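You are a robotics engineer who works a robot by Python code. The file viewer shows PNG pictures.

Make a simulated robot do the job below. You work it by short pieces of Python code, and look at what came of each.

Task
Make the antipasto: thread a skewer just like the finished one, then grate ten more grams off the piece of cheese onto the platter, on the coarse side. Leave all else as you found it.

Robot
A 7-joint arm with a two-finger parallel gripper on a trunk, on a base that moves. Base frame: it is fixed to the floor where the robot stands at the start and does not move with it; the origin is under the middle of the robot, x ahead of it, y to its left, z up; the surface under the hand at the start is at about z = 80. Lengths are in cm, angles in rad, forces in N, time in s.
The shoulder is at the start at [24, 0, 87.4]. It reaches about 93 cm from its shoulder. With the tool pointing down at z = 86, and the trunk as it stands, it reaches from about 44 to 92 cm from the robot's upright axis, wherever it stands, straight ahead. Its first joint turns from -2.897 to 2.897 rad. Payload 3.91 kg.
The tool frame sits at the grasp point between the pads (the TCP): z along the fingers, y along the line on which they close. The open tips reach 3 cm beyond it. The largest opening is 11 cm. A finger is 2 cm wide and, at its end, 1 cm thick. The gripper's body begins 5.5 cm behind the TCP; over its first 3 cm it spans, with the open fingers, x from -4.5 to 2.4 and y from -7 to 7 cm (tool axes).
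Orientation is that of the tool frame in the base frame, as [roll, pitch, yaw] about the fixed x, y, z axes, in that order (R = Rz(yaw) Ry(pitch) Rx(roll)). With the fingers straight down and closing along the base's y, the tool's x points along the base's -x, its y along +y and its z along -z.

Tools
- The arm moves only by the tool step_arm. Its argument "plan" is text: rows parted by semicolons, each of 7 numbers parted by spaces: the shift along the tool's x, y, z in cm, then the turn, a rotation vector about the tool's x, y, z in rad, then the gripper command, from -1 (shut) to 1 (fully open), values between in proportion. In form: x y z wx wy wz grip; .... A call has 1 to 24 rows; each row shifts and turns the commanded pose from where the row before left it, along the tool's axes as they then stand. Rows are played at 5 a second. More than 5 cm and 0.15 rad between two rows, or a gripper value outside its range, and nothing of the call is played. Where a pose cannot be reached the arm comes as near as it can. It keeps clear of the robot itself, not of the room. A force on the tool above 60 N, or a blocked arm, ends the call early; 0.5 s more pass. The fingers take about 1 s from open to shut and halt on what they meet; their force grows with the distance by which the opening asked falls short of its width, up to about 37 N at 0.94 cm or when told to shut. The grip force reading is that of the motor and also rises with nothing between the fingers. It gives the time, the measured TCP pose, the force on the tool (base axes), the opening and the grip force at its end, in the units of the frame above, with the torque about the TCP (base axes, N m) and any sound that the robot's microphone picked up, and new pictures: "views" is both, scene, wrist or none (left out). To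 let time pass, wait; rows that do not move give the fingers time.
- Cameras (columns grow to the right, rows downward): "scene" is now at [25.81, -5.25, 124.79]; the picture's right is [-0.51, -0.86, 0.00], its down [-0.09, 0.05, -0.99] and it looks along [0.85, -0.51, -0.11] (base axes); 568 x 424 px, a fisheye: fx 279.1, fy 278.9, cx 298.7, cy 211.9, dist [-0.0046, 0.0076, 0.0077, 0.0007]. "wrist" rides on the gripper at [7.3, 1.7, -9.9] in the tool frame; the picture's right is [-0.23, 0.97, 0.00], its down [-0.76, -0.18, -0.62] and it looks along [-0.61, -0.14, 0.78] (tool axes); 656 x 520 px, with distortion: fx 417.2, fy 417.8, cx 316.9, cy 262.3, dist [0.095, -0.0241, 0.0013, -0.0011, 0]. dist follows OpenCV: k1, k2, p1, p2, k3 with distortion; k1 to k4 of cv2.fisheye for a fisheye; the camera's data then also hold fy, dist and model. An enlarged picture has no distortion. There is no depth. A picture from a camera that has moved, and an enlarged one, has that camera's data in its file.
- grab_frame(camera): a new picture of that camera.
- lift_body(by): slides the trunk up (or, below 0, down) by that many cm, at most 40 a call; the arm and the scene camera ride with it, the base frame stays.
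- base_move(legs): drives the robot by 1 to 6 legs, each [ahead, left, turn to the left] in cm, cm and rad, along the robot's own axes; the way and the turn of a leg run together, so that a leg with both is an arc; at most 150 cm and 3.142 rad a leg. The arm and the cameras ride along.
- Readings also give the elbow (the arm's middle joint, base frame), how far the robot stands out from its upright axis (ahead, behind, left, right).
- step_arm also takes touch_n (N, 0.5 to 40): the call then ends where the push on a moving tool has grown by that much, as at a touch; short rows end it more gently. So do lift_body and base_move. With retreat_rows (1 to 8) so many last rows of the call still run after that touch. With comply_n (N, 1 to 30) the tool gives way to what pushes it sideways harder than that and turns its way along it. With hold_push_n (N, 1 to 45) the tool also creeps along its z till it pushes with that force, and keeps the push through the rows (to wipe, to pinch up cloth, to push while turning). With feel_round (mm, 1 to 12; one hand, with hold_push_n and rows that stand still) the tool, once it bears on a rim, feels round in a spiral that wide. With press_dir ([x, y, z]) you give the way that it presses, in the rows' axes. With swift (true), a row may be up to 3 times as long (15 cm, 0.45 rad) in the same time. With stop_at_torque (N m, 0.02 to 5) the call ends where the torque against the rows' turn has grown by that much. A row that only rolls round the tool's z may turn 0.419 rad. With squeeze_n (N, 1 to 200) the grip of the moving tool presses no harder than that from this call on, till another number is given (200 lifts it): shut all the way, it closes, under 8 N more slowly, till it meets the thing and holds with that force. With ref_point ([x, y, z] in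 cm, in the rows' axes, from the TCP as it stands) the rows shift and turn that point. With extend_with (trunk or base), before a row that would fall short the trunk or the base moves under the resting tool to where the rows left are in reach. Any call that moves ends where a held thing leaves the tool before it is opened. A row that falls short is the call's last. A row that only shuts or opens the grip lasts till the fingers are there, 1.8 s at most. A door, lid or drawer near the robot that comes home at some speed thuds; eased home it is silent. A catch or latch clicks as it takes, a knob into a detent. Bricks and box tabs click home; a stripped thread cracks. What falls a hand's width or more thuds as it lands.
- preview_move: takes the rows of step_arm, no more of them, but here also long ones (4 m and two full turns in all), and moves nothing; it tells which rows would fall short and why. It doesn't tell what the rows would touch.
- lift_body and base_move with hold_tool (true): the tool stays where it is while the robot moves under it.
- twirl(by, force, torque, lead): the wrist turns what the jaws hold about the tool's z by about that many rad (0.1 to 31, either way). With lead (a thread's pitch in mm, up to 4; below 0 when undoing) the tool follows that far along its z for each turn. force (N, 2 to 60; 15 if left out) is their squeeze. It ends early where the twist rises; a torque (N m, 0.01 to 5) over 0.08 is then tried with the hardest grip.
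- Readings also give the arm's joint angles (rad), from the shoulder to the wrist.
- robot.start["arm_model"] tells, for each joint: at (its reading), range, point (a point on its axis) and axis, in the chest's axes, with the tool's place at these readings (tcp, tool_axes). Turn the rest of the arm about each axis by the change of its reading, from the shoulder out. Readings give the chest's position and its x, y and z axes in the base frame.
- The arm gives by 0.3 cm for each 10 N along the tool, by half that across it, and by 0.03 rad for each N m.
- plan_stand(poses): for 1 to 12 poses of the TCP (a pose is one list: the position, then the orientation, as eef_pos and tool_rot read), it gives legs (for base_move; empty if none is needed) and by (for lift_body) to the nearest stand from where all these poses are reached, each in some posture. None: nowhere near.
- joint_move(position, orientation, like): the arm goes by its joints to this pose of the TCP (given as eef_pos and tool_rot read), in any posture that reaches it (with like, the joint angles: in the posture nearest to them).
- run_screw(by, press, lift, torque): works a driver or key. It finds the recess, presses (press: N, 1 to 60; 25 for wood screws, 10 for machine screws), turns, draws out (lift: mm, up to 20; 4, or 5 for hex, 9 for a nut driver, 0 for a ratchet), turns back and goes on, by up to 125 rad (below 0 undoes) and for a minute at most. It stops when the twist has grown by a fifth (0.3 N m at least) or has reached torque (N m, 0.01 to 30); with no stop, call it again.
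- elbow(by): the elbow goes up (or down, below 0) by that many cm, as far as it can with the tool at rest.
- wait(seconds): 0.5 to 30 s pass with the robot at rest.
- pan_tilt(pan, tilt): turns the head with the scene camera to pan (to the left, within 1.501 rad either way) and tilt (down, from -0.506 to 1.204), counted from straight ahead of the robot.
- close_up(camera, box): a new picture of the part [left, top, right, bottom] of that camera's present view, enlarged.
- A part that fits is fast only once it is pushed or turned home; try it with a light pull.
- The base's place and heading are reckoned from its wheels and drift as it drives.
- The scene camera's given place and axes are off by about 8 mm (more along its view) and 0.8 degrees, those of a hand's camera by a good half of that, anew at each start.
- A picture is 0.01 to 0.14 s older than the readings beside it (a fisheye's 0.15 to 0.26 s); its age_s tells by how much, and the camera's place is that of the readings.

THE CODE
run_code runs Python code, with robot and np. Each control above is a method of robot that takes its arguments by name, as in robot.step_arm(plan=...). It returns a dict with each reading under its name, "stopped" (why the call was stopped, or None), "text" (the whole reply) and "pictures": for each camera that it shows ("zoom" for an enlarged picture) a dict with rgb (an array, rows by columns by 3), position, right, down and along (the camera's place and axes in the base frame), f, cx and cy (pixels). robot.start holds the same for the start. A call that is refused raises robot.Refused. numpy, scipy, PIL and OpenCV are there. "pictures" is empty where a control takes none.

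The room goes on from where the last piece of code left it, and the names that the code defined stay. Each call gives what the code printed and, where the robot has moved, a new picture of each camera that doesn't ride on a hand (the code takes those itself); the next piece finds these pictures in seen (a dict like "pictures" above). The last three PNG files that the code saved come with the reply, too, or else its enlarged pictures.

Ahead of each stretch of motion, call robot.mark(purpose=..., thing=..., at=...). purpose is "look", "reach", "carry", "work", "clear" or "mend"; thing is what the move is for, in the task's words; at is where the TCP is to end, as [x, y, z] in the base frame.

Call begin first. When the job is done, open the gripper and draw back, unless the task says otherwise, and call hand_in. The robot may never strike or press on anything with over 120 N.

Request:
begin()

```text
The code runs in /workdir/runs/start0.
t: 0.0
eef_pos: [64.25, 17.81, 104.8]
tool_rot: [-3.141, 0.001, 3.14]
contact_force: [0.6, 0.4, 0.4]
torque: [0.02, 0.0, 0.0]
finger_gap: 10.98
finger_force: 0.1
joint angles: [0.503, 2.142, -1.108, 1.475, -0.983, 2.011, -1.897]
elbow: [51.3, -11.44, 108.36]
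trunk travel left (down, up): [-38.9, 29.4]
robot x, y, heading: [0.06, 0.13, 0.003]
stands out: [68.8, 34.0, 34.0, 34.0]
chest position: [13.99, -0.03, 87.34]
chest axes: [[1.0, 0.0, 0.0], [0.0, 1.0, 0.0], [0.0, 0.0, 1.0]]
head pan, tilt: [-0.538, 0.106]
at 0 s; pictures: scene
```

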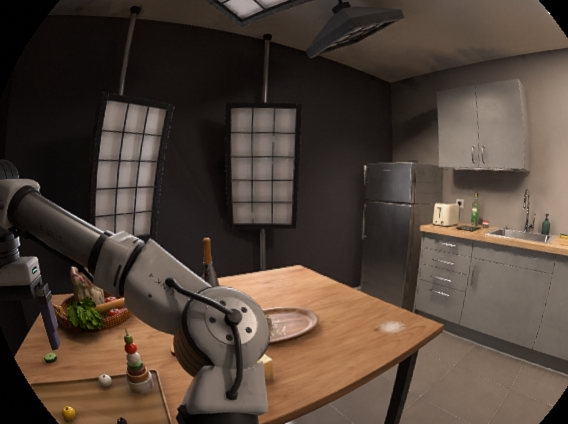

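```python
from PIL import Image
import cv2
print(robot.start.keys()); print(robot.start['arm_model'])
def save(p,name,s=1):
    im=Image.fromarray(p['rgb'])
    if s!=1: im=im.resize((int(im.width*s),int(im.height*s)),Image.LANCZOS)
    im.save(name)
robot.mark(purpose='look',thing='table',at=[64.25,17.81,104.8])
r=robot.pan_tilt(pan=0.0,tilt=0.65)
print(r['text'])
S0=r['pictures']['scene']; save(S0,'s.png',2)
w=robot.grab_frame(camera='wrist'); W0=w['pictures']['wrist']; save(W0,'w.png',2)
print({k:v for k,v in W0.items() if k!='rgb'})
print({k:v for k,v in S0.items() if k!='rgb'})
```

```text
dict_keys(['stopped', 'text', 't', 'eef_pos', 'tool_rot', 'contact_force', 'torque', 'finger_gap', 'finger_force', 'joint angles', 'elbow', 'trunk travel left (down, up)', 'robot x, y, heading', 'stands out', 'chest position', 'chest axes', 'head pan, tilt', 'pictures', 'arm_model'])
{'at': [0.50335, 2.14187, -1.10794, 1.47498, -0.98245, 2.00992, -1.897], 'range': [[-2.86234, 2.86234], [-1.15192, 2.16421], [-2.56563, 2.56563], [0.03491, 2.56563], [-2.86234, 2.86234], [-2.00713, 2.00713], [-3.00197, 3.00197]], 'point': [[10.0, 0.0, 10.0], [10.0, 0.0, 0.0], [17.96, -4.38, 5.84], [37.31, -11.43, 20.78], [43.16, -3.29, 27.46], [50.25, 17.7, 37.88], [50.25, 17.7, 30.88]], 'axis': [[0.0, 0.0, -1.0], [-0.4824, -0.876, 0.0], [0.737, -0.4058, 0.5405], [-0.639, -0.1578, 0.7528], [0.2897, 0.8573, 0.4256], [-0.9474, 0.3201, 0.0001], [0.0, 0.0005, -1.0]], 'slides': [False, False, False, False, False, False, False], 'tcp': [50.25, 17.71, 17.38], 'tool_axes': [[-1.0, -0.0004, 0.0], [-0.0004, 1.0, 0.0005], [0.0, 0.0005, -1.0]]}
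t: 1.4
eef_pos: [64.25, 17.81, 104.8]
tool_rot: [-3.141, 0.001, 3.14]
contact_force: [-0.5, -0.8, 0.8]
torque: [-0.01, 0.01, -0.02]
finger_gap: 10.98
finger_force: 0.0
joint angles: [0.503, 2.142, -1.108, 1.475, -0.983, 2.011, -1.897]
elbow: [51.3, -11.44, 108.36]
trunk travel left (down, up): [-38.9, 29.4]
robot x, y, heading: [0.06, 0.13, 0.003]
stands out: [68.8, 34.0, 34.0, 34.0]
chest position: [13.99, -0.03, 87.33]
chest axes: [[1.0, 0.0, 0.0], [0.0, 1.0, 0.0], [0.0, 0.0, 1.0]]
head pan, tilt: [0.0, 0.651]
{'position': array([ 56.91,  19.4 , 114.65]), 'right': array([0.227 , 0.9739, 0.0019]), 'down': array([ 0.7615, -0.1786,  0.623 ]), 'along': array([ 0.6072, -0.1399, -0.7821]), 'f': 417.2, 'cx': 316.9, 'cy': 262.3, 'fy': 417.8, 'dist': array([ 0.095 , -0.0241,  0.0013, -0.0011,  0.    ]), 'model': 'radial', 'age_s': 0.044}
{'position': array([ 26.51,  -0.  , 119.28]), 'right': array([-7.e-04, -1.e+00,  0.e+00]), 'down': array([-6.059e-01,  4.000e-04, -7.956e-01]), 'along': array([ 7.956e-01, -6.000e-04, -6.059e-01]), 'f': 279.1, 'cx': 298.7, 'cy': 211.9, 'fy': 278.9, 'dist': array([-0.0046,  0.0076,  0.0077,  0.0007]), 'model': 'fisheye', 'age_s': 0.191}
at 1 s; pictures: scene, s.png, w.png
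```

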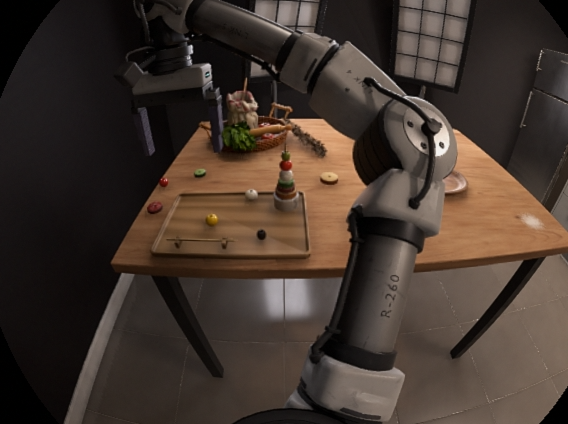

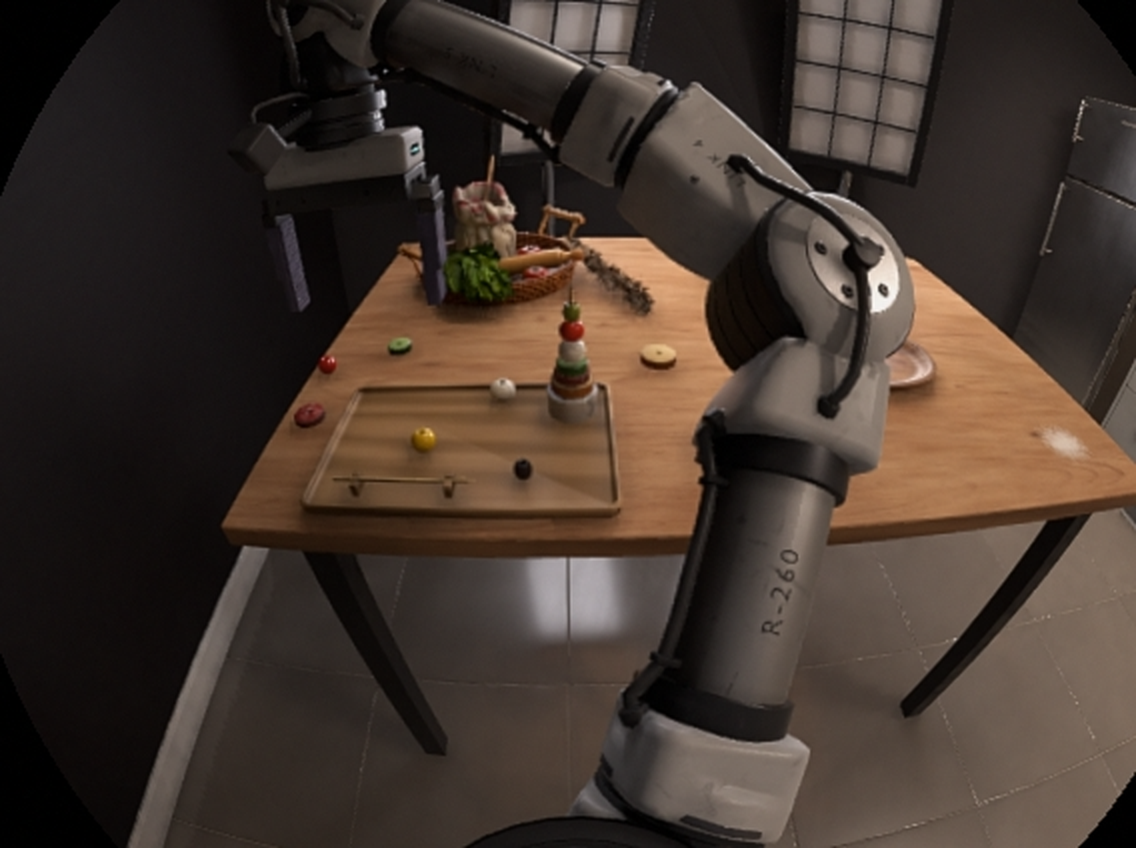

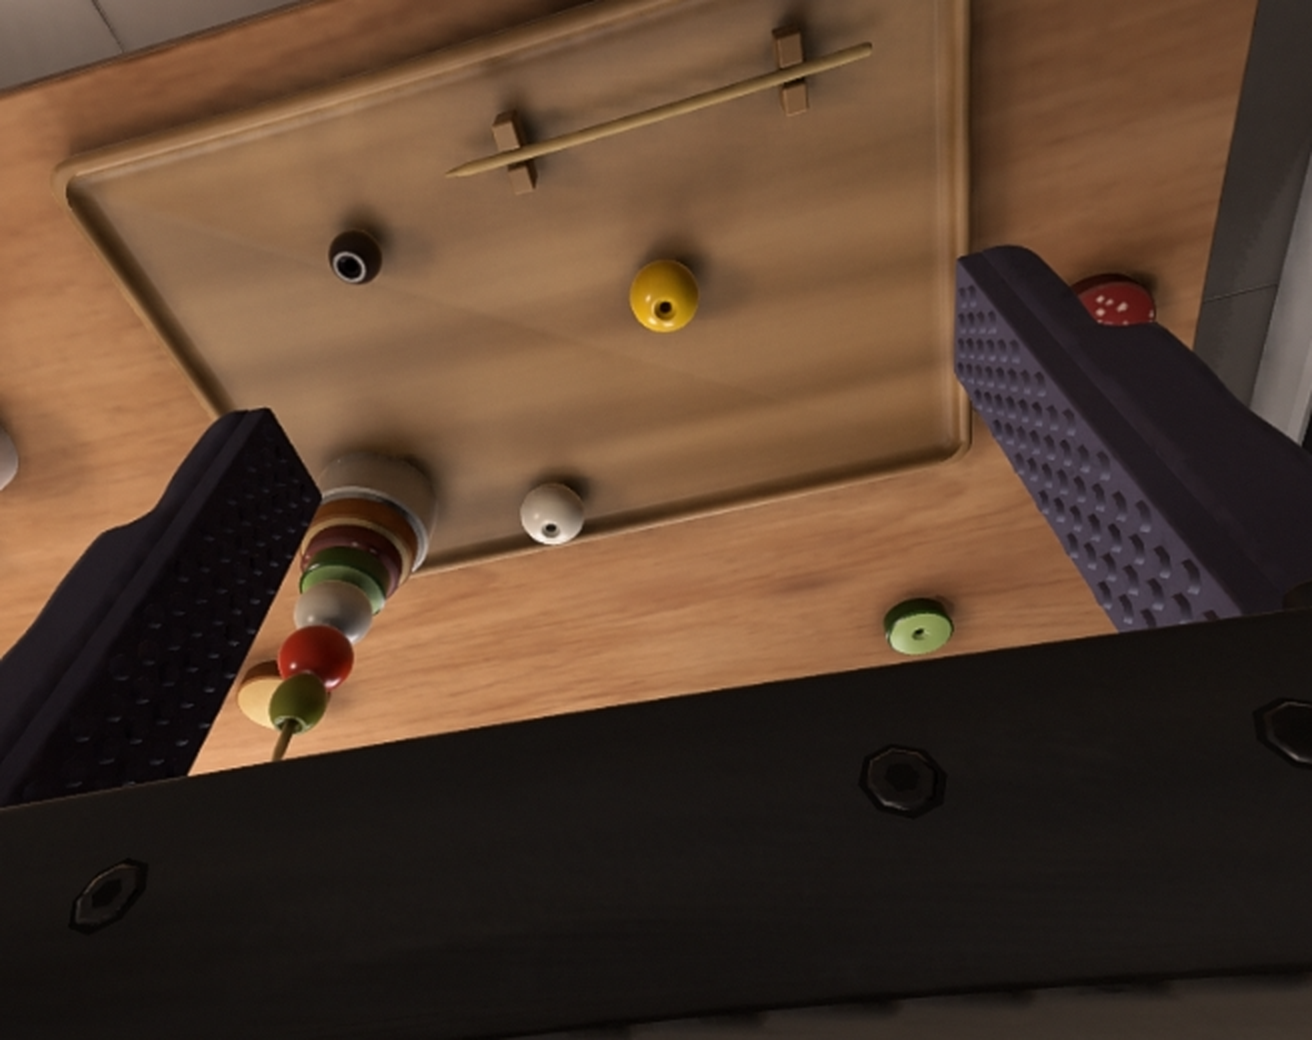

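```python
def zoom(cam,box,name,s=1.5):
    r=robot.close_up(camera=cam,box=box); p=r['pictures']['zoom']; save(p,name,s); return p
Z1=zoom('scene',[246,128,346,218],'z1.png')
print({k:v for k,v in Z1.items() if k!='rgb'},Z1['rgb'].shape)
Z2=zoom('scene',[135,150,295,270],'z2.png')
Z3=zoom('scene',[180,70,340,190],'z3.png')
```

```text
{'position': array([ 26.51,  -0.  , 119.28]), 'right': array([-7.e-04, -1.e+00,  0.e+00]), 'down': array([-6.059e-01,  4.000e-04, -7.956e-01]), 'along': array([ 7.956e-01, -6.000e-04, -6.059e-01]), 'f': 1519.1, 'cx': 299.6, 'cy': 505.7, 'age_s': 0.191} (568, 568, 3)
at 1 s; pictures: z1.png, z2.png, z3.png
```

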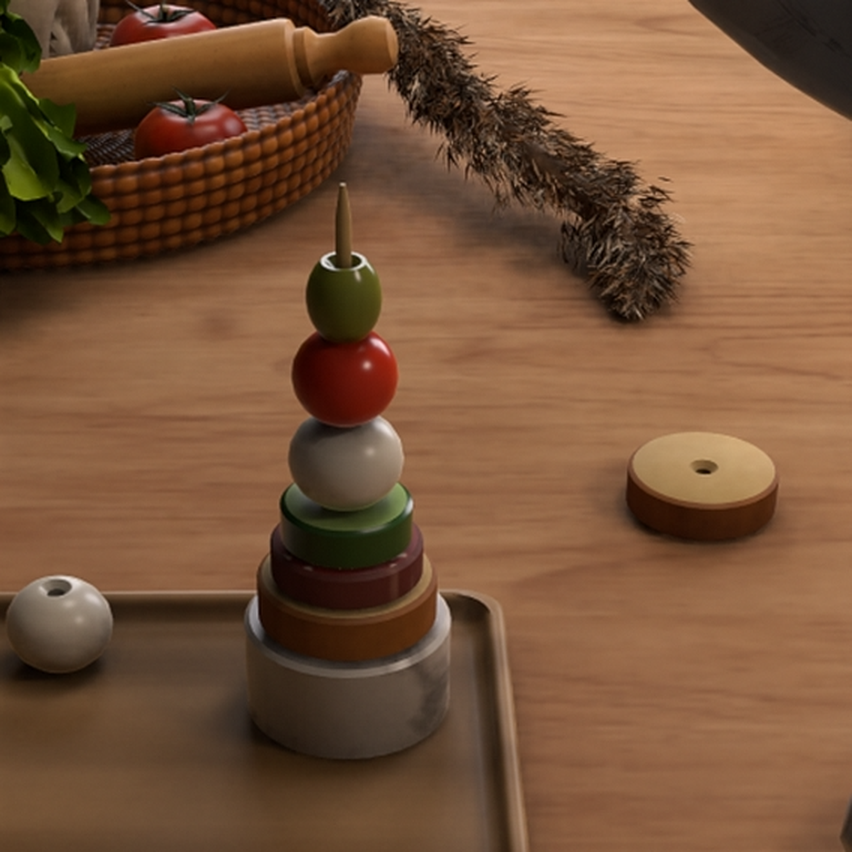

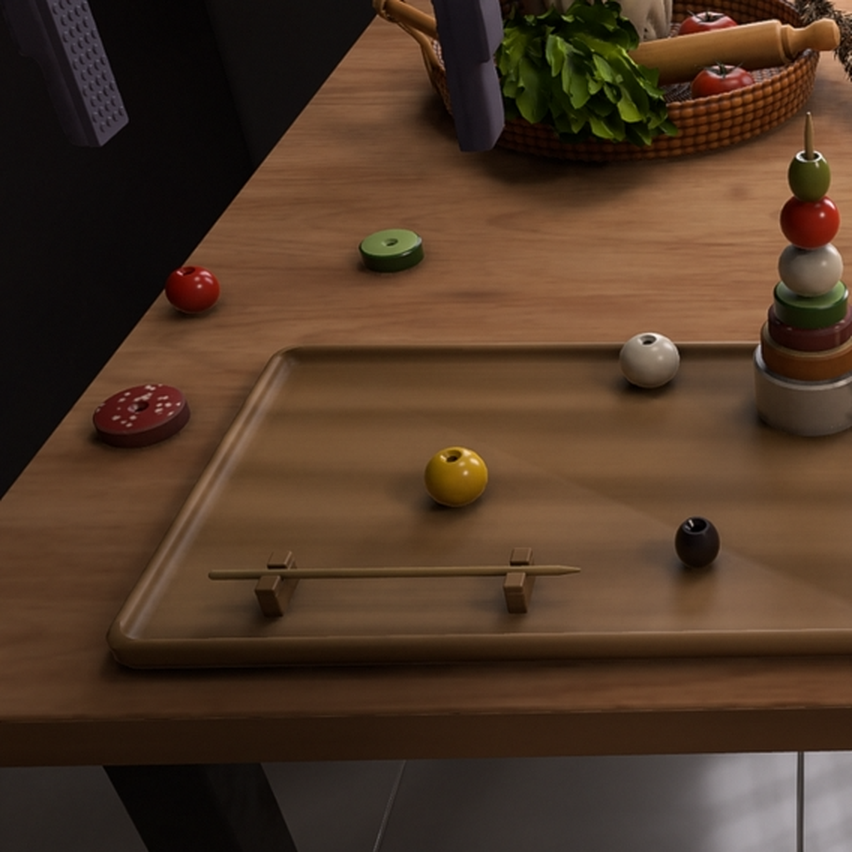

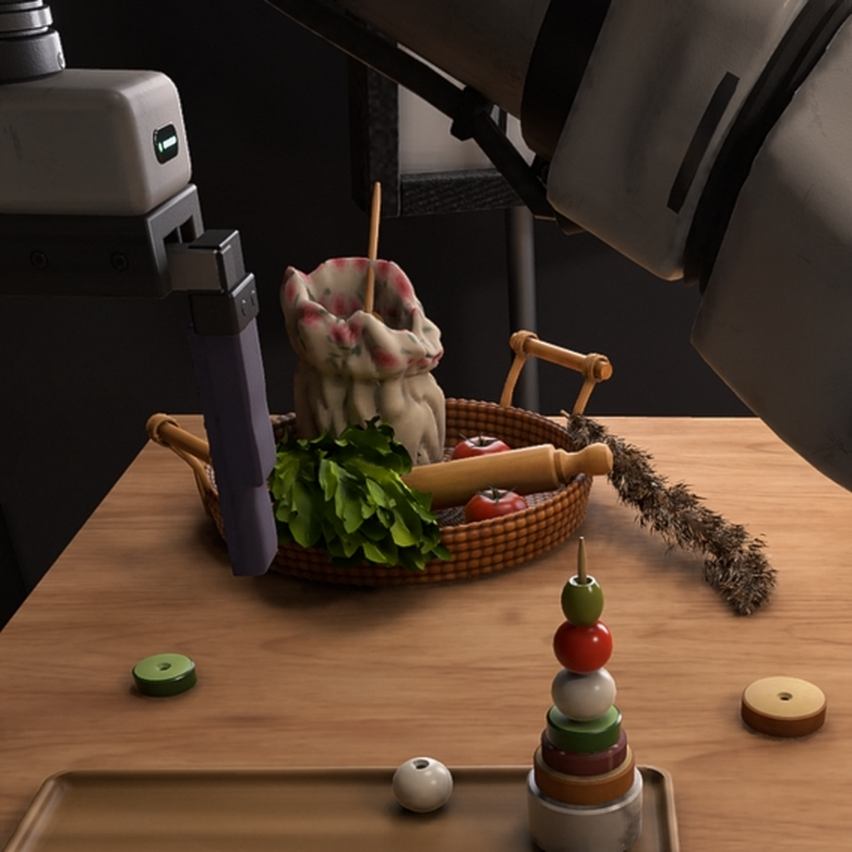

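```python
from scipy.spatial.transform import Rotation as Rot
np.set_printoptions(precision=3,suppress=True,linewidth=150)
def ray(p,u,v):
    K=np.array([[p['f'],0,p['cx']],[0,p.get('fy',p['f']),p['cy']],[0,0,1.]])
    pt=np.array([[[u,v]]],float)
    m=p.get('model')
    if m=='fisheye': x,y=cv2.fisheye.undistortPoints(pt,K,np.array(p['dist']))[0,0]
    elif m=='radial': x,y=cv2.undistortPoints(pt,K,np.array(p['dist']))[0,0]
    else: x,y=(u-p['cx'])/p['f'],(v-p['cy'])/p.get('fy',p['f'])
    d=x*np.array(p['right'])+y*np.array(p['down'])+np.array(p['along'])
    return np.array(p['position'],float),d/np.linalg.norm(d)
def us(u,s): return (u+0.5)/s-0.5
def onz(p,u,v,z,s=1):
    o,d=ray(p,us(u,s),us(v,s)); return o+d*(z-o[2])/d[2]
def tri(*obs):
    A=np.zeros((3,3));b=np.zeros(3);rs=[]
    for p,u,v,s in obs:
        o,d=ray(p,us(u,s),us(v,s));M=np.eye(3)-np.outer(d,d);A+=M;b+=M@o;rs.append((o,M))
    x=np.linalg.solve(A,b);return x,[round(float(np.linalg.norm(M@(x-o))),2) for o,M in rs]
def proj(p,X):
    d=np.array(X,float)-p['position'];c=np.array([d@p['right'],d@p['down'],d@p['along']])
    K=np.array([[p['f'],0,p['cx']],[0,p.get('fy',p['f']),p['cy']],[0,0,1.]])
    m=p.get('model')
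    if m=='fisheye': return cv2.fisheye.projectPoints(c.reshape(1,1,3),np.zeros(3),np.zeros(3),K,np.array(p['dist']))[0].ravel()
    if m=='radial': return cv2.projectPoints(c.reshape(1,1,3),np.zeros(3),np.zeros(3),K,np.array(p['dist']))[0].ravel()
    return (K@c)[:2]/c[2]
print('sk tip',tri((Z2,581,570,1.5),(W0,446,175,2)))
print('sk end',tri((Z2,209,575,1.5),(W0,871,48,2)))
print('yellow',tri((Z2,456,476,1.5),(W0,664,296,2)))
print('black',tri((Z2,697,542,1.5),(W0,355,257,2)))
print('mozz',tri((Z2,649,360,1.5),(W0,552,513,2)))
print('cuc top',tri((Z2,391,241,1.5),(W0,919,633,2)))
print('model tomato',tri((Z2,809,221,1.5),(W0,316,657,2)))
print('salami',onz(Z2,141,406,81,1.5),'tom',onz(Z2,192,289,81.2,1.5),'bread',onz(Z1,704,466,81.4,1.5))
print('holder2',onz(W0,0,460,81,2))
Z4=zoom('scene',[400,130,560,280],'z1.png')
Z5=zoom('scene',[290,130,410,270],'z2.png')
Z6=zoom('wrist',[0,150,240,400],'z3.png')
```

```text
sk tip (array([63.935, 11.296, 84.235]), [0.17, 0.17])
sk end (array([63.424, 25.707, 84.419]), [0.24, 0.24])
yellow (array([69.789, 17.737, 84.294]), [0.18, 0.18])
black (array([65.957,  6.92 , 83.94 ]), [0.19, 0.19])
mozz (array([78.705, 10.614, 84.382]), [0.17, 0.17])
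cuc top (array([90.185, 26.578, 84.621]), [0.12, 0.12])
model tomato (array([77.174,  2.544, 92.756]), [0.14, 0.14])
salami [79.345 36.999 81.   ] tom [90.578 39.054 81.2  ] bread [92.195 -8.444 81.4  ]
holder2 [ 72.511 -14.408  81.   ]
at 1 s; pictures: z1.png, z2.png, z3.png
```

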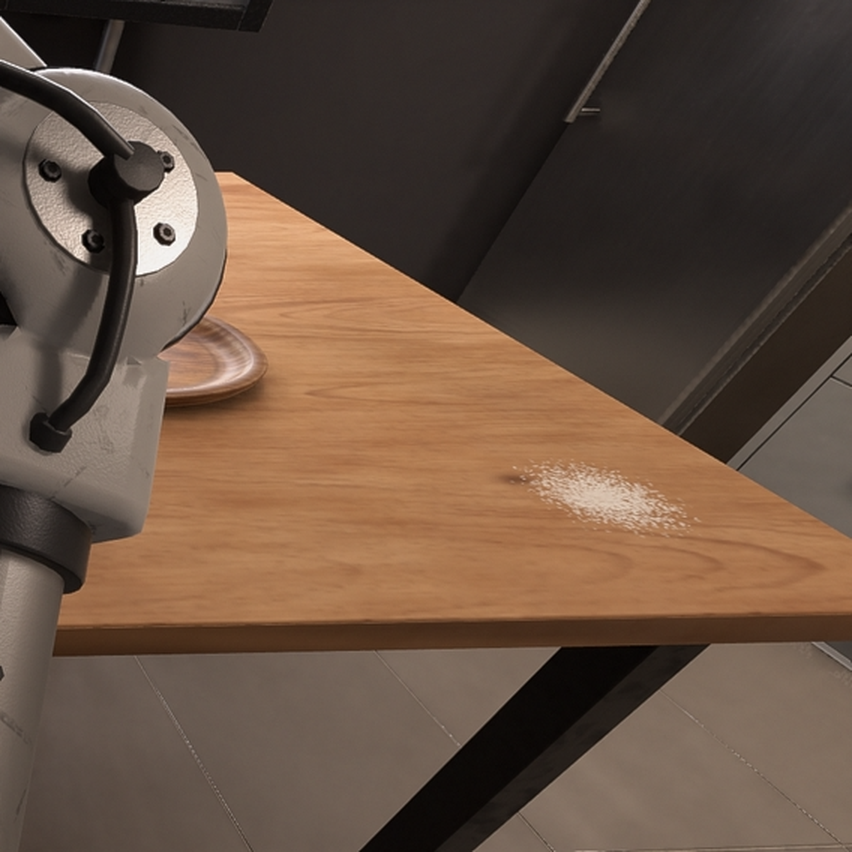

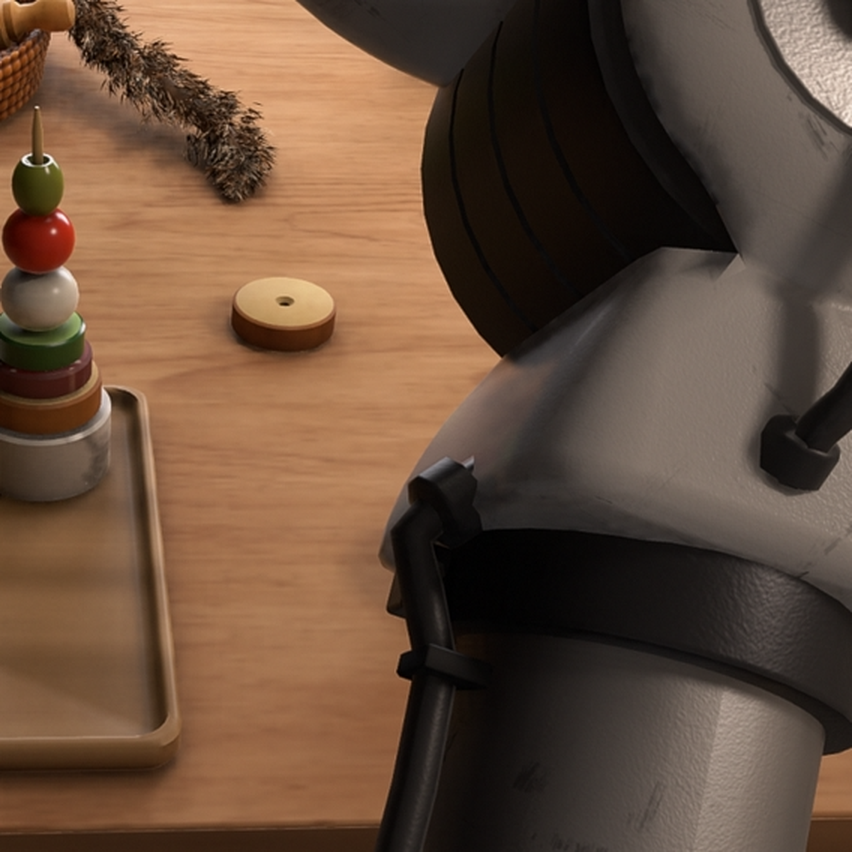

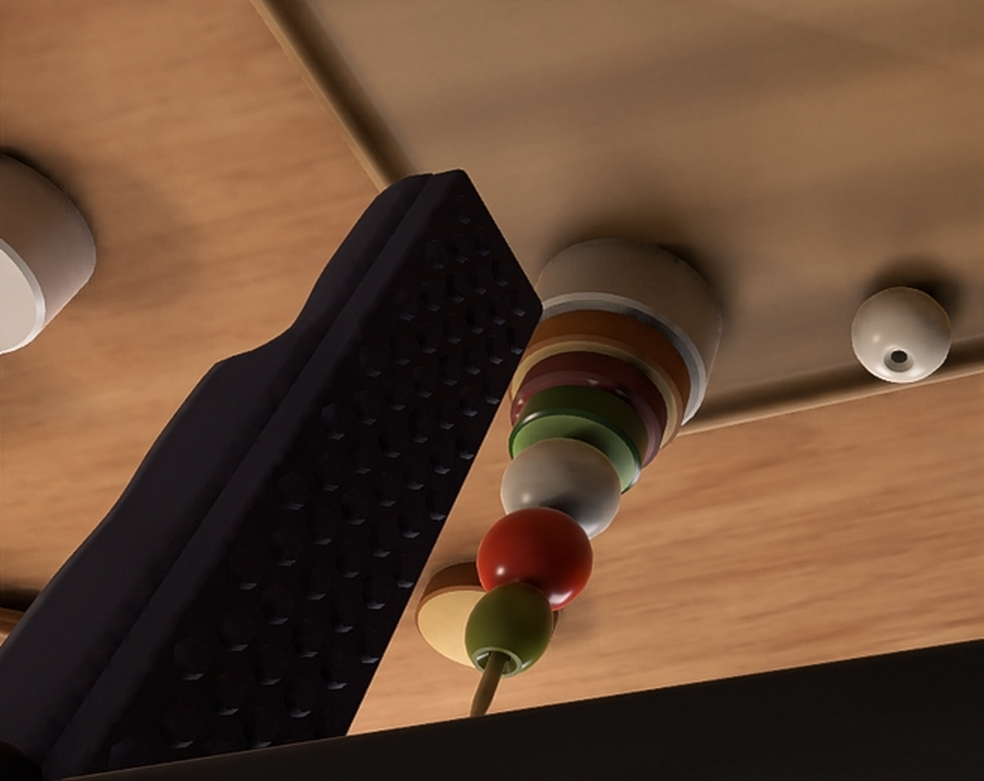

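```python
# sharp wrist pictures from the start pose, kept for measuring
WA=zoom('wrist',[200,0,460,200],'a.png'); WB=zoom('wrist',[110,200,330,390],'a.png'); WC=zoom('wrist',[400,110,656,340],'a.png'); WD=zoom('wrist',[10,40,260,230],'a.png')
POSE0=(np.array(r['eef_pos']),np.array(r['tool_rot']))
robot.mark(purpose='look',thing='platter, grater and cheese',at=[64.25,17.81,104.8])
r=robot.pan_tilt(pan=-0.95,tilt=0.55)
S1=r['pictures']['scene']; save(S1,'s.png',2)
print({k:v for k,v in S1.items() if k!='rgb'})
```

```text
{'position': array([ 22.77,  -8.02, 120.27]), 'right': array([-0.812, -0.584,  0.   ]), 'down': array([-0.304,  0.423, -0.853]), 'along': array([ 0.498, -0.693, -0.521]), 'f': 279.1, 'cx': 298.7, 'cy': 211.9, 'fy': 278.9, 'dist': array([-0.005,  0.008,  0.008,  0.001]), 'model': 'fisheye', 'age_s': 0.189}
at 3 s; pictures: scene, a.png, s.png
```

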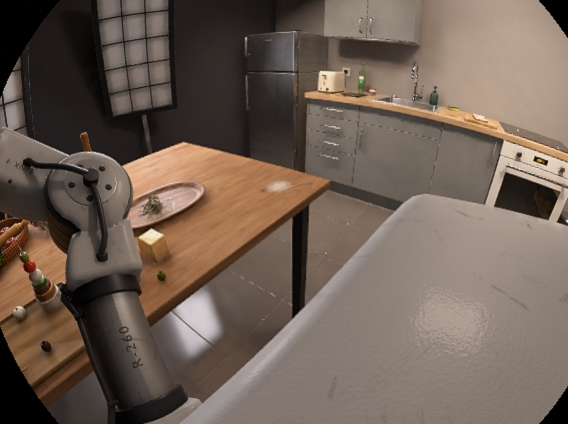

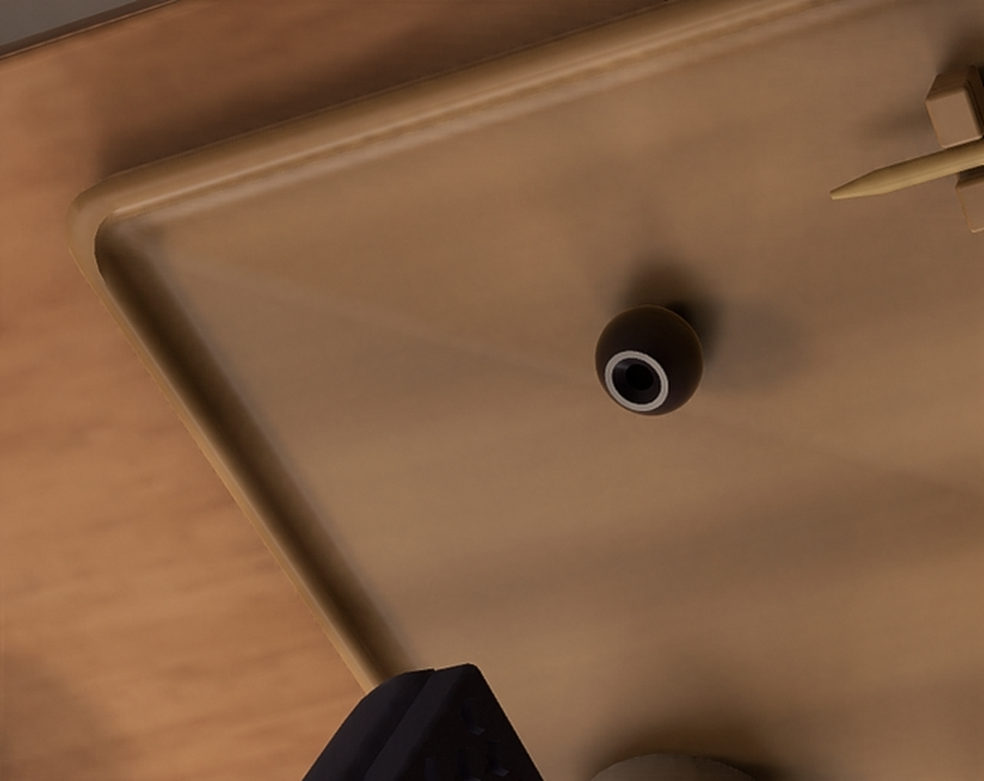

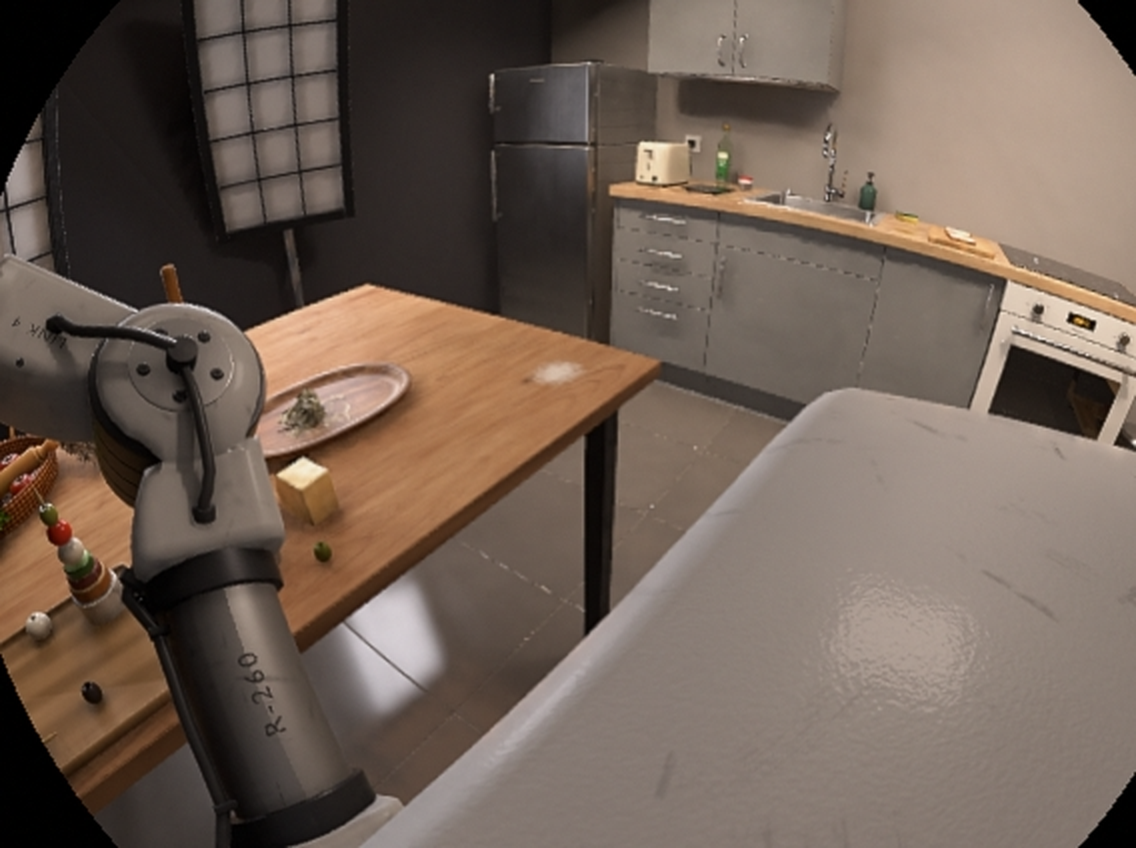

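```python
Z7=zoom('scene',[120,165,220,245],'z1.png')
Z8=zoom('scene',[115,210,205,300],'z2.png')
Z9=zoom('scene',[0,230,110,380],'z3.png')
print('olive',onz(S1,322,551,83,2),'cheese',onz(S1,305,472,87,2),'heap',onz(S1,305,415,84,2))
```

```text
olive [ 66.635 -21.419  83.   ] cheese [ 74.74 -25.36  87.  ] heap [ 92.61  -34.028  84.   ]
at 3 s; pictures: z1.png, z2.png, z3.png
```

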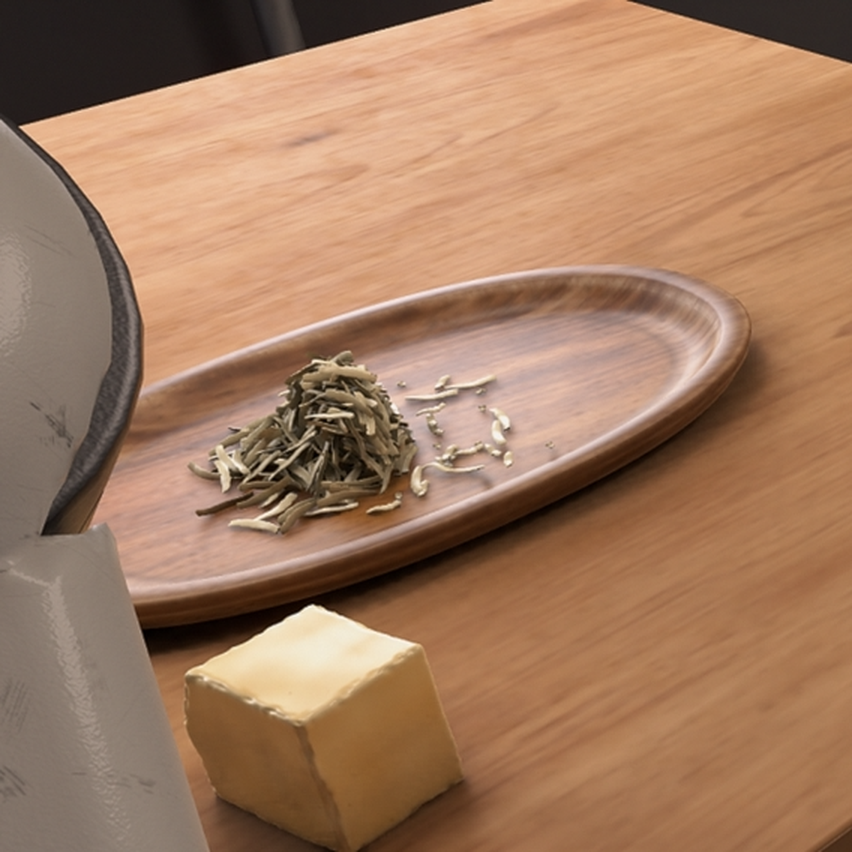

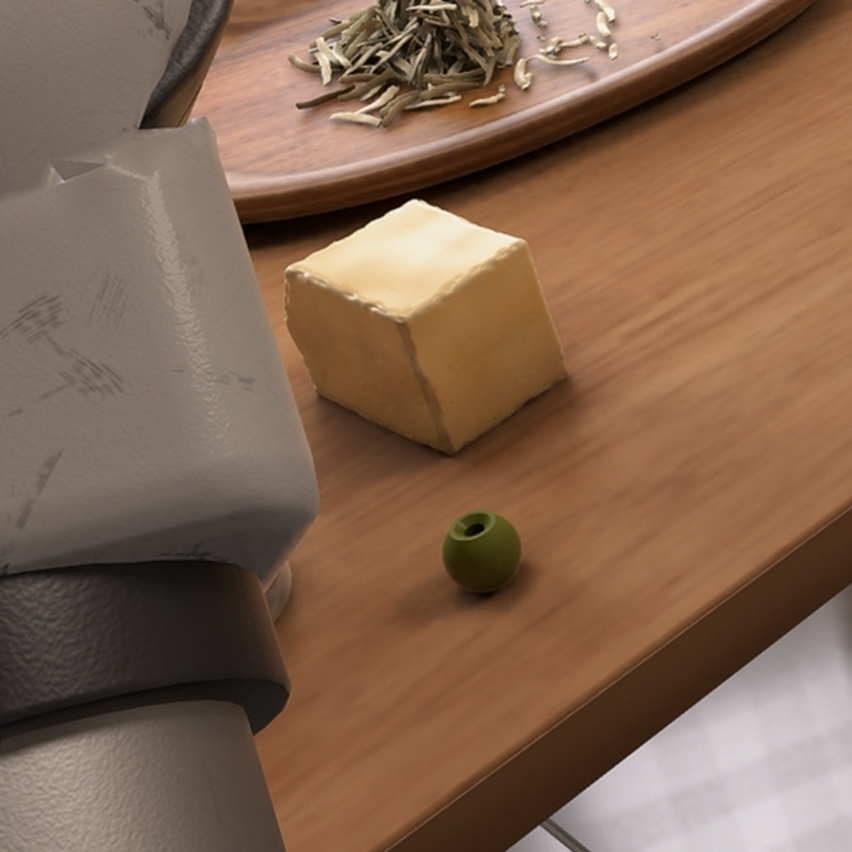

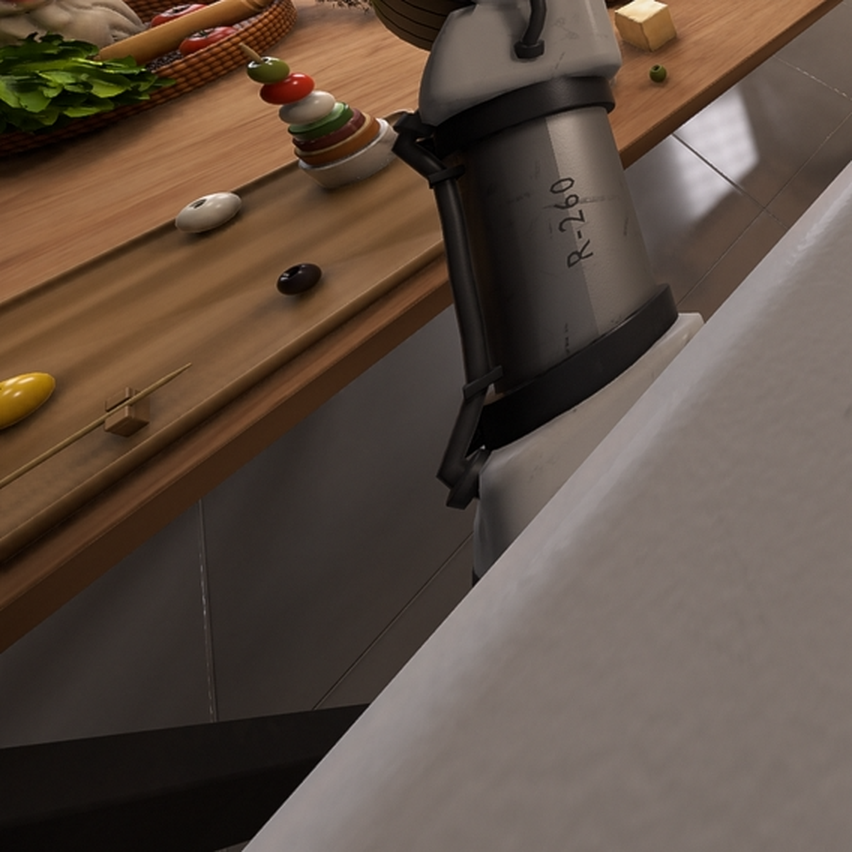

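```python
robot.mark(purpose='reach',thing='skewer',at=[64.25,17.81,104.8])
r=robot.lift_body(by=18,hold_tool=True); print(r['text'])
r=robot.pan_tilt(pan=0.0,tilt=0.8)
S2=r['pictures']['scene']; save(S2,'s.png',2)
print({k:v for k,v in S2.items() if k!='rgb'})
```

```text
t: 6.1
eef_pos: [64.3, 17.63, 104.69]
tool_rot: [-3.141, 0.001, 3.14]
contact_force: [-0.3, -0.4, 1.2]
torque: [0.01, -0.03, -0.01]
finger_gap: 10.98
finger_force: 0.2
joint angles: [0.597, 1.906, -1.278, 1.874, -1.159, 1.733, -1.78]
elbow: [53.57, -16.12, 117.68]
trunk travel left (down, up): [-56.9, 11.4]
robot x, y, heading: [0.06, 0.13, 0.003]
stands out: [68.8, 34.0, 34.0, 34.0]
chest position: [13.97, 0.08, 105.08]
chest axes: [[1.0, 0.0, -0.0001], [0.0, 1.0, 0.0], [0.0001, 0.0, 1.0]]
head pan, tilt: [-0.948, 0.548]
{'position': array([ 25.8 ,  -0.01, 135.65]), 'right': array([-0.002, -1.   ,  0.   ]), 'down': array([-0.717,  0.001, -0.697]), 'along': array([ 0.697, -0.001, -0.717]), 'f': 279.1, 'cx': 298.7, 'cy': 211.9, 'fy': 278.9, 'dist': array([-0.005,  0.008,  0.008,  0.001]), 'model': 'fisheye', 'age_s': 0.193}
at 8 s; pictures: scene, s.png
```

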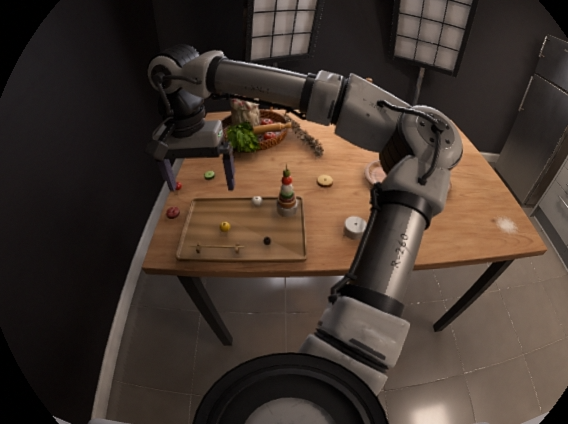

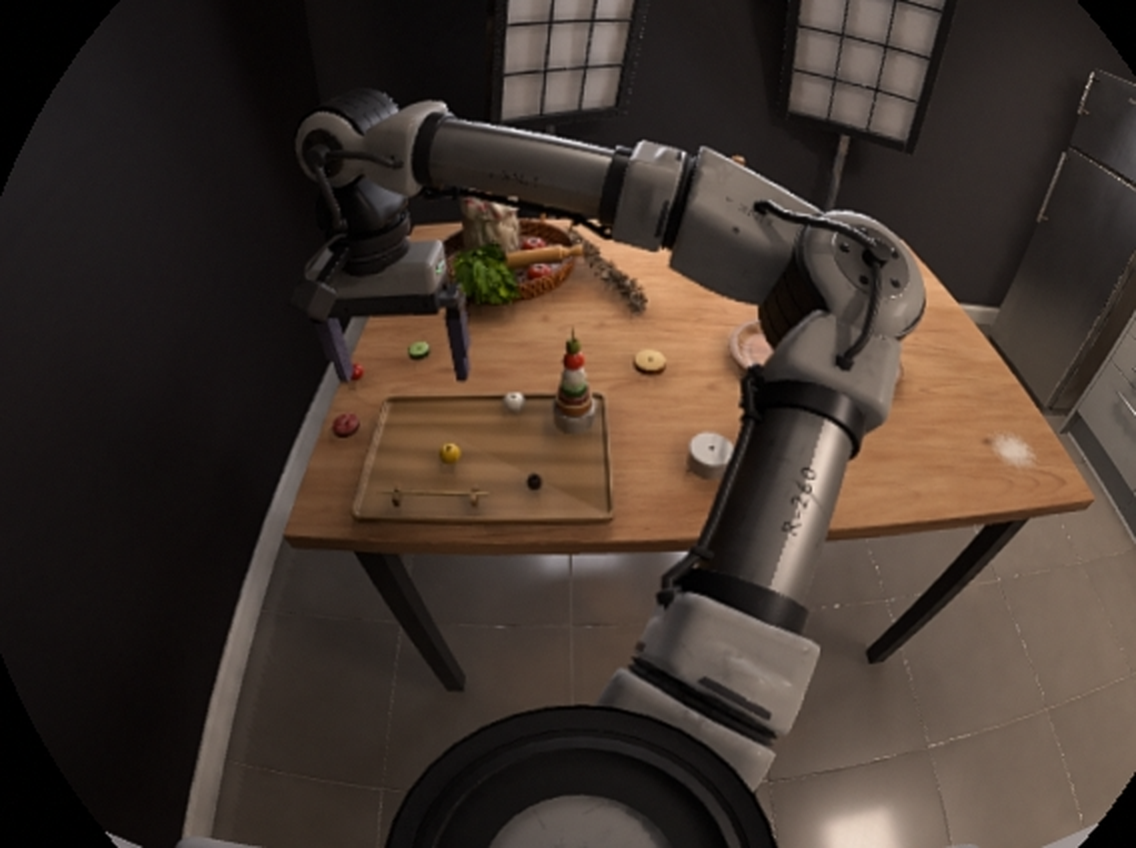

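```python
Y1=zoom('scene',[270,150,380,250],'z1.png')
Y2=zoom('scene',[180,185,280,270],'z2.png')
Y3=zoom('scene',[150,135,250,230],'z3.png')
```

```text
at 8 s; pictures: z1.png, z2.png, z3.png
```

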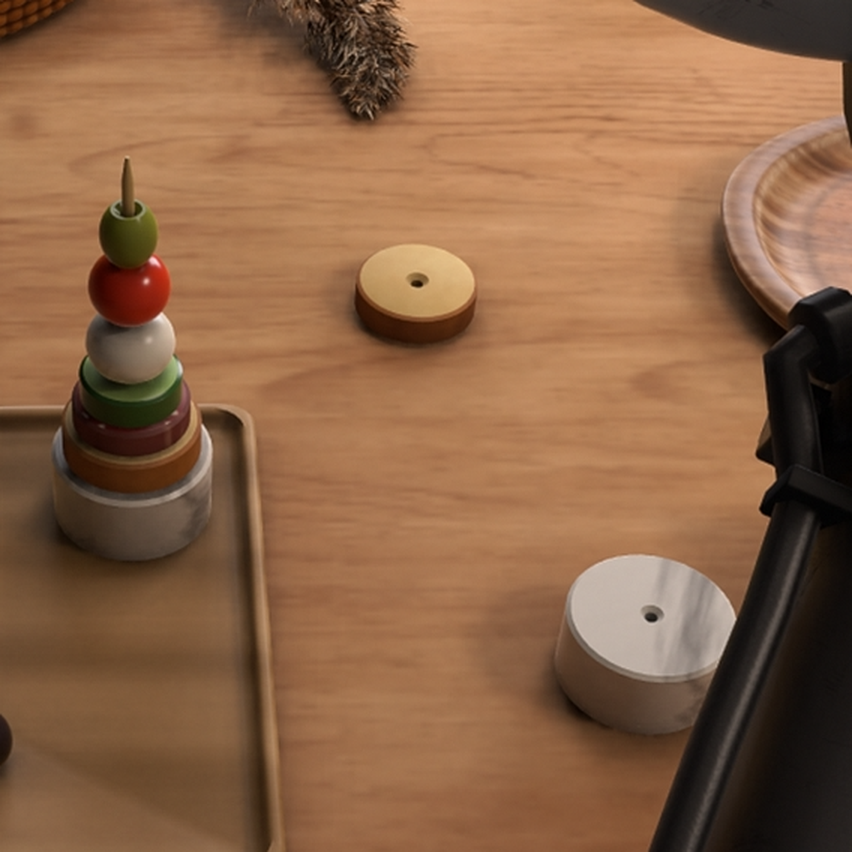

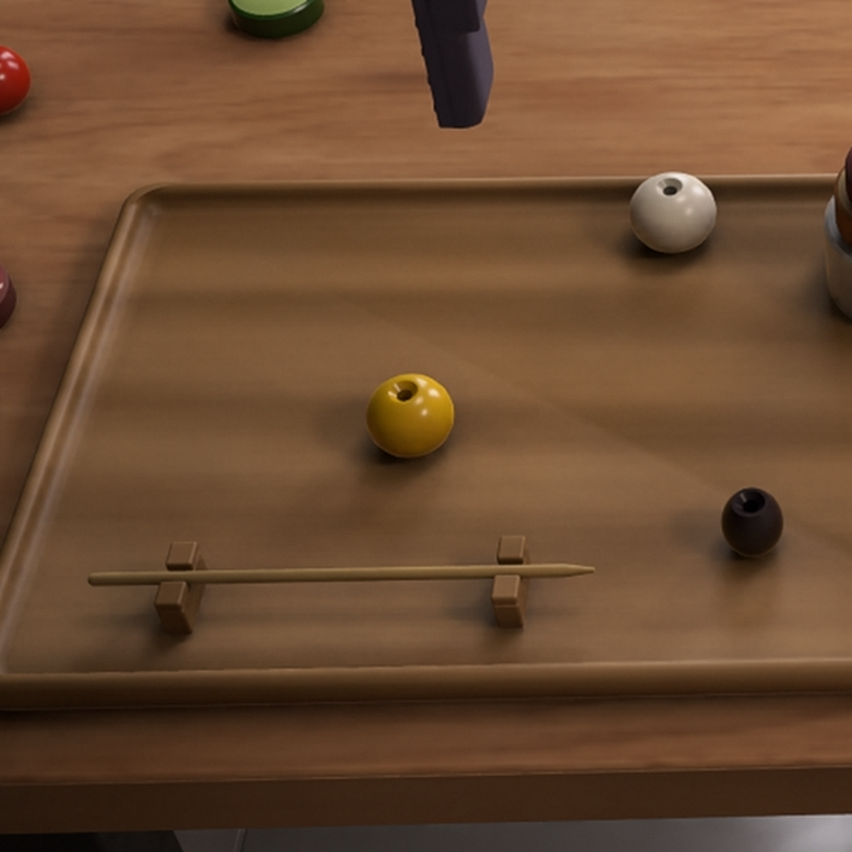

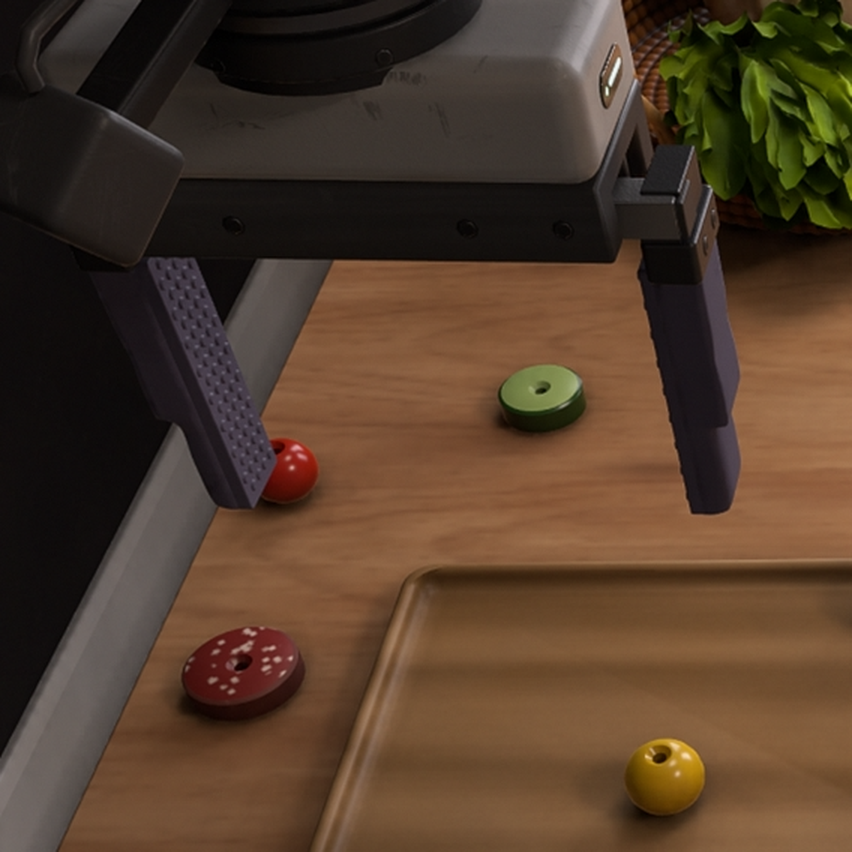

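```python
from scipy.spatial.transform import Slerp
from scipy.interpolate import PchipInterpolator
from scipy.optimize import least_squares
AM=robot.start['arm_model']
def fk(q,chest):
    Rm=np.eye(3);t=np.zeros(3);pts=[]
    for i in range(7):
        a=np.array(AM['axis'][i]);a=a/np.linalg.norm(a);p=np.array(AM['point'][i])
        pts.append(Rm@p+t+chest)
        Ri=Rot.from_rotvec(a*(q[i]-AM['at'][i])).as_matrix()
        t=t+Rm@(p-Ri@p);Rm=Rm@Ri
    return Rm@np.array(AM['tcp'])+t+chest,Rm@np.array(AM['tool_axes']).T,np.array(pts)
ST={'r':r,'g':1.0}
def pose(r=None):
    r=r or ST['r'];return np.array(r['eef_pos'],float),Rot.from_euler('xyz',r['tool_rot']).as_matrix()
def gcmd(gap): return float(np.clip(gap/11*2-1,-1,1))
def ori(yaw,tilt=0.,side=0.):
    # yaw: heading of the tool's -x (deg); tilt: fingers swung forward from straight down (deg)
    return (Rot.from_euler('z',yaw,degrees=True)*Rot.from_euler('y',-tilt,degrees=True)*Rot.from_euler('x',side,degrees=True)).as_matrix()@np.diag([-1.,1,-1])
def rows_from(poses,grips,start=None):
    p,Rm=start or pose();rows=[]
    for (p2,R2),g in zip(poses,grips):
        rows.append(list(Rm.T@(p2-p))+list(Rot.from_matrix(Rm.T@R2).as_rotvec())+[g]);p,Rm=p2,R2
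    return rows
def txt(rows): return '; '.join(' '.join('%.4f'%x for x in r) for r in rows)
def path(wps,v=4.0,w=0.13,start=None,ease=True):
    p0,R0=start or pose()
    P=[p0]+[np.array(a[0],float) for a in wps];Rs=[R0]+[a[1] for a in wps]
    seg=[max(np.linalg.norm(P[i+1]-P[i])/v,Rot.from_matrix(Rs[i].T@Rs[i+1]).magnitude()/w,1e-3) for i in range(len(wps))]
    T=np.r_[0,np.cumsum(seg)];f=PchipInterpolator(T,np.array(P));sl=Slerp(T,Rot.from_matrix(Rs))
    n=max(1,int(np.ceil(T[-1])))
    while True:
        wt=np.ones(n)
        if ease and n>=3: wt[0]=wt[-1]=0.5
        ts=np.minimum(np.cumsum(wt)/wt.sum()*T[-1],T[-1])
        ps=[(f(t),sl(t).as_matrix()) for t in ts]
        rr=np.array(rows_from(ps,[0]*n,(p0,R0)))
        if np.linalg.norm(rr[:,:3],axis=1).max()<=min(4.9,v*1.25) and np.linalg.norm(rr[:,3:6],axis=1).max()<=min(0.147,w*1.15): return ps
        n+=1
def brief(r):
    print('t',r['t'],'pos',r['eef_pos'],'rot',r['tool_rot'],'F',r['contact_force'],'T',r['torque'],'gap',r['finger_gap'],r['finger_force'],'\n q',r['joint angles'],'elb',r['elbow'],'stop',r['stopped'])
    known=('t:','eef_pos','tool_rot','contact_force','torque','finger_','joint angles','elbow','trunk travel','robot x','stands out','chest','head pan')
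    for l in r['text'].split('\n'):
        if not l.startswith(known): print('  >>',l)
def go(wps,g=None,v=4.0,w=0.13,gfrom=0,quiet=False,ease=True,**kw):
    ps=path(wps,v,w,ease=ease);g0=ST['g'];g=g0 if g is None else g
    rows=rows_from(ps,[g0 if i<gfrom else g for i in range(len(ps))])
    for i in range(0,len(rows),24):
        r=robot.step_arm(plan=txt(rows[i:i+24]),views='none',**kw);ST['r']=r;ST['g']=g
        if r['stopped']: break
    if not quiet:
        brief(r);p,Rm=pose();print(' err',p-np.array(wps[-1][0]),Rot.from_matrix(Rm@wps[-1][1].T).as_rotvec(),'rows',len(rows))
    return r
def prev(wps):
    r=robot.preview_move(plan=txt(rows_from([(np.array(a[0],float),a[1]) for a in wps],[ST['g']]*len(wps))));print(r['text'])
print(ori(-90+180,35))
Rp=ori(-90,-35);print(Rp)
prev([([63.5,12,92],Rp),([63.5,16.5,86],Rp),([63.5,14,98],Rp),([66,-14,100],ori(-10,55)),([68,-14,91],ori(-10,55))])
```

```text
[[-0.    -1.     0.   ]
 [-0.819  0.     0.574]
 [-0.574  0.    -0.819]]
[[-0.     1.    -0.   ]
 [ 0.819  0.     0.574]
 [ 0.574  0.    -0.819]]
every row is in reach
at 8 s; pictures: scene
```

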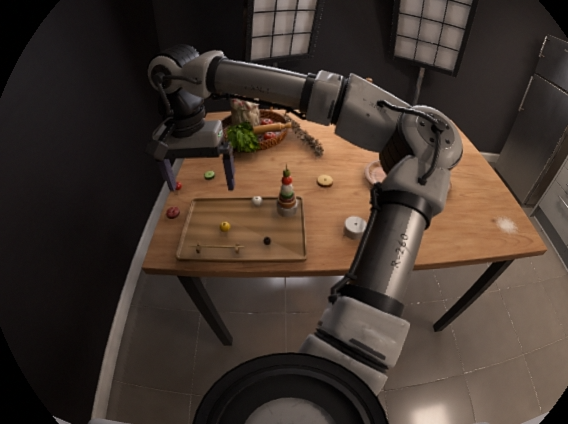

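```python
FL0=zoom('wrist',[80,180,200,280],'a.png'); FR0=zoom('wrist',[450,105,570,205],'a.png')
Rp=ori(-88,-35)
robot.mark(purpose='reach',thing='skewer',at=[63.7,17.4,86.2])
r=go([([63.8,13.4,92],Rp)],g=gcmd(3.0))
def wpic(name='w.png',s=2):
    p=robot.grab_frame(camera='wrist')['pictures']['wrist'];save(p,name,s);return p
def spic(name='s.png',s=2):
    p=robot.grab_frame(camera='scene')['pictures']['scene'];save(p,name,s);return p
W1=wpic();POSE1=pose()
```

```text
t 10.6 pos [63.8, 13.39, 92.05] rot [3.14, -0.613, 1.607] F [-0.3, 0.2, 0.2] T [0.0, 0.0, 0.05] gap 3.04 0.0 
 q [1.037, 1.635, -1.508, 2.15, -1.166, 1.052, -0.572] elb [45.1, -28.9, 107.88] stop None
  >> joints allow a turn about the tool's z of: [4.014, -2.443]
 err [ 0.   -0.01  0.05] [ 0.002 -0.001  0.   ] rows 13
at 11 s; pictures: scene, a.png, w.png
```

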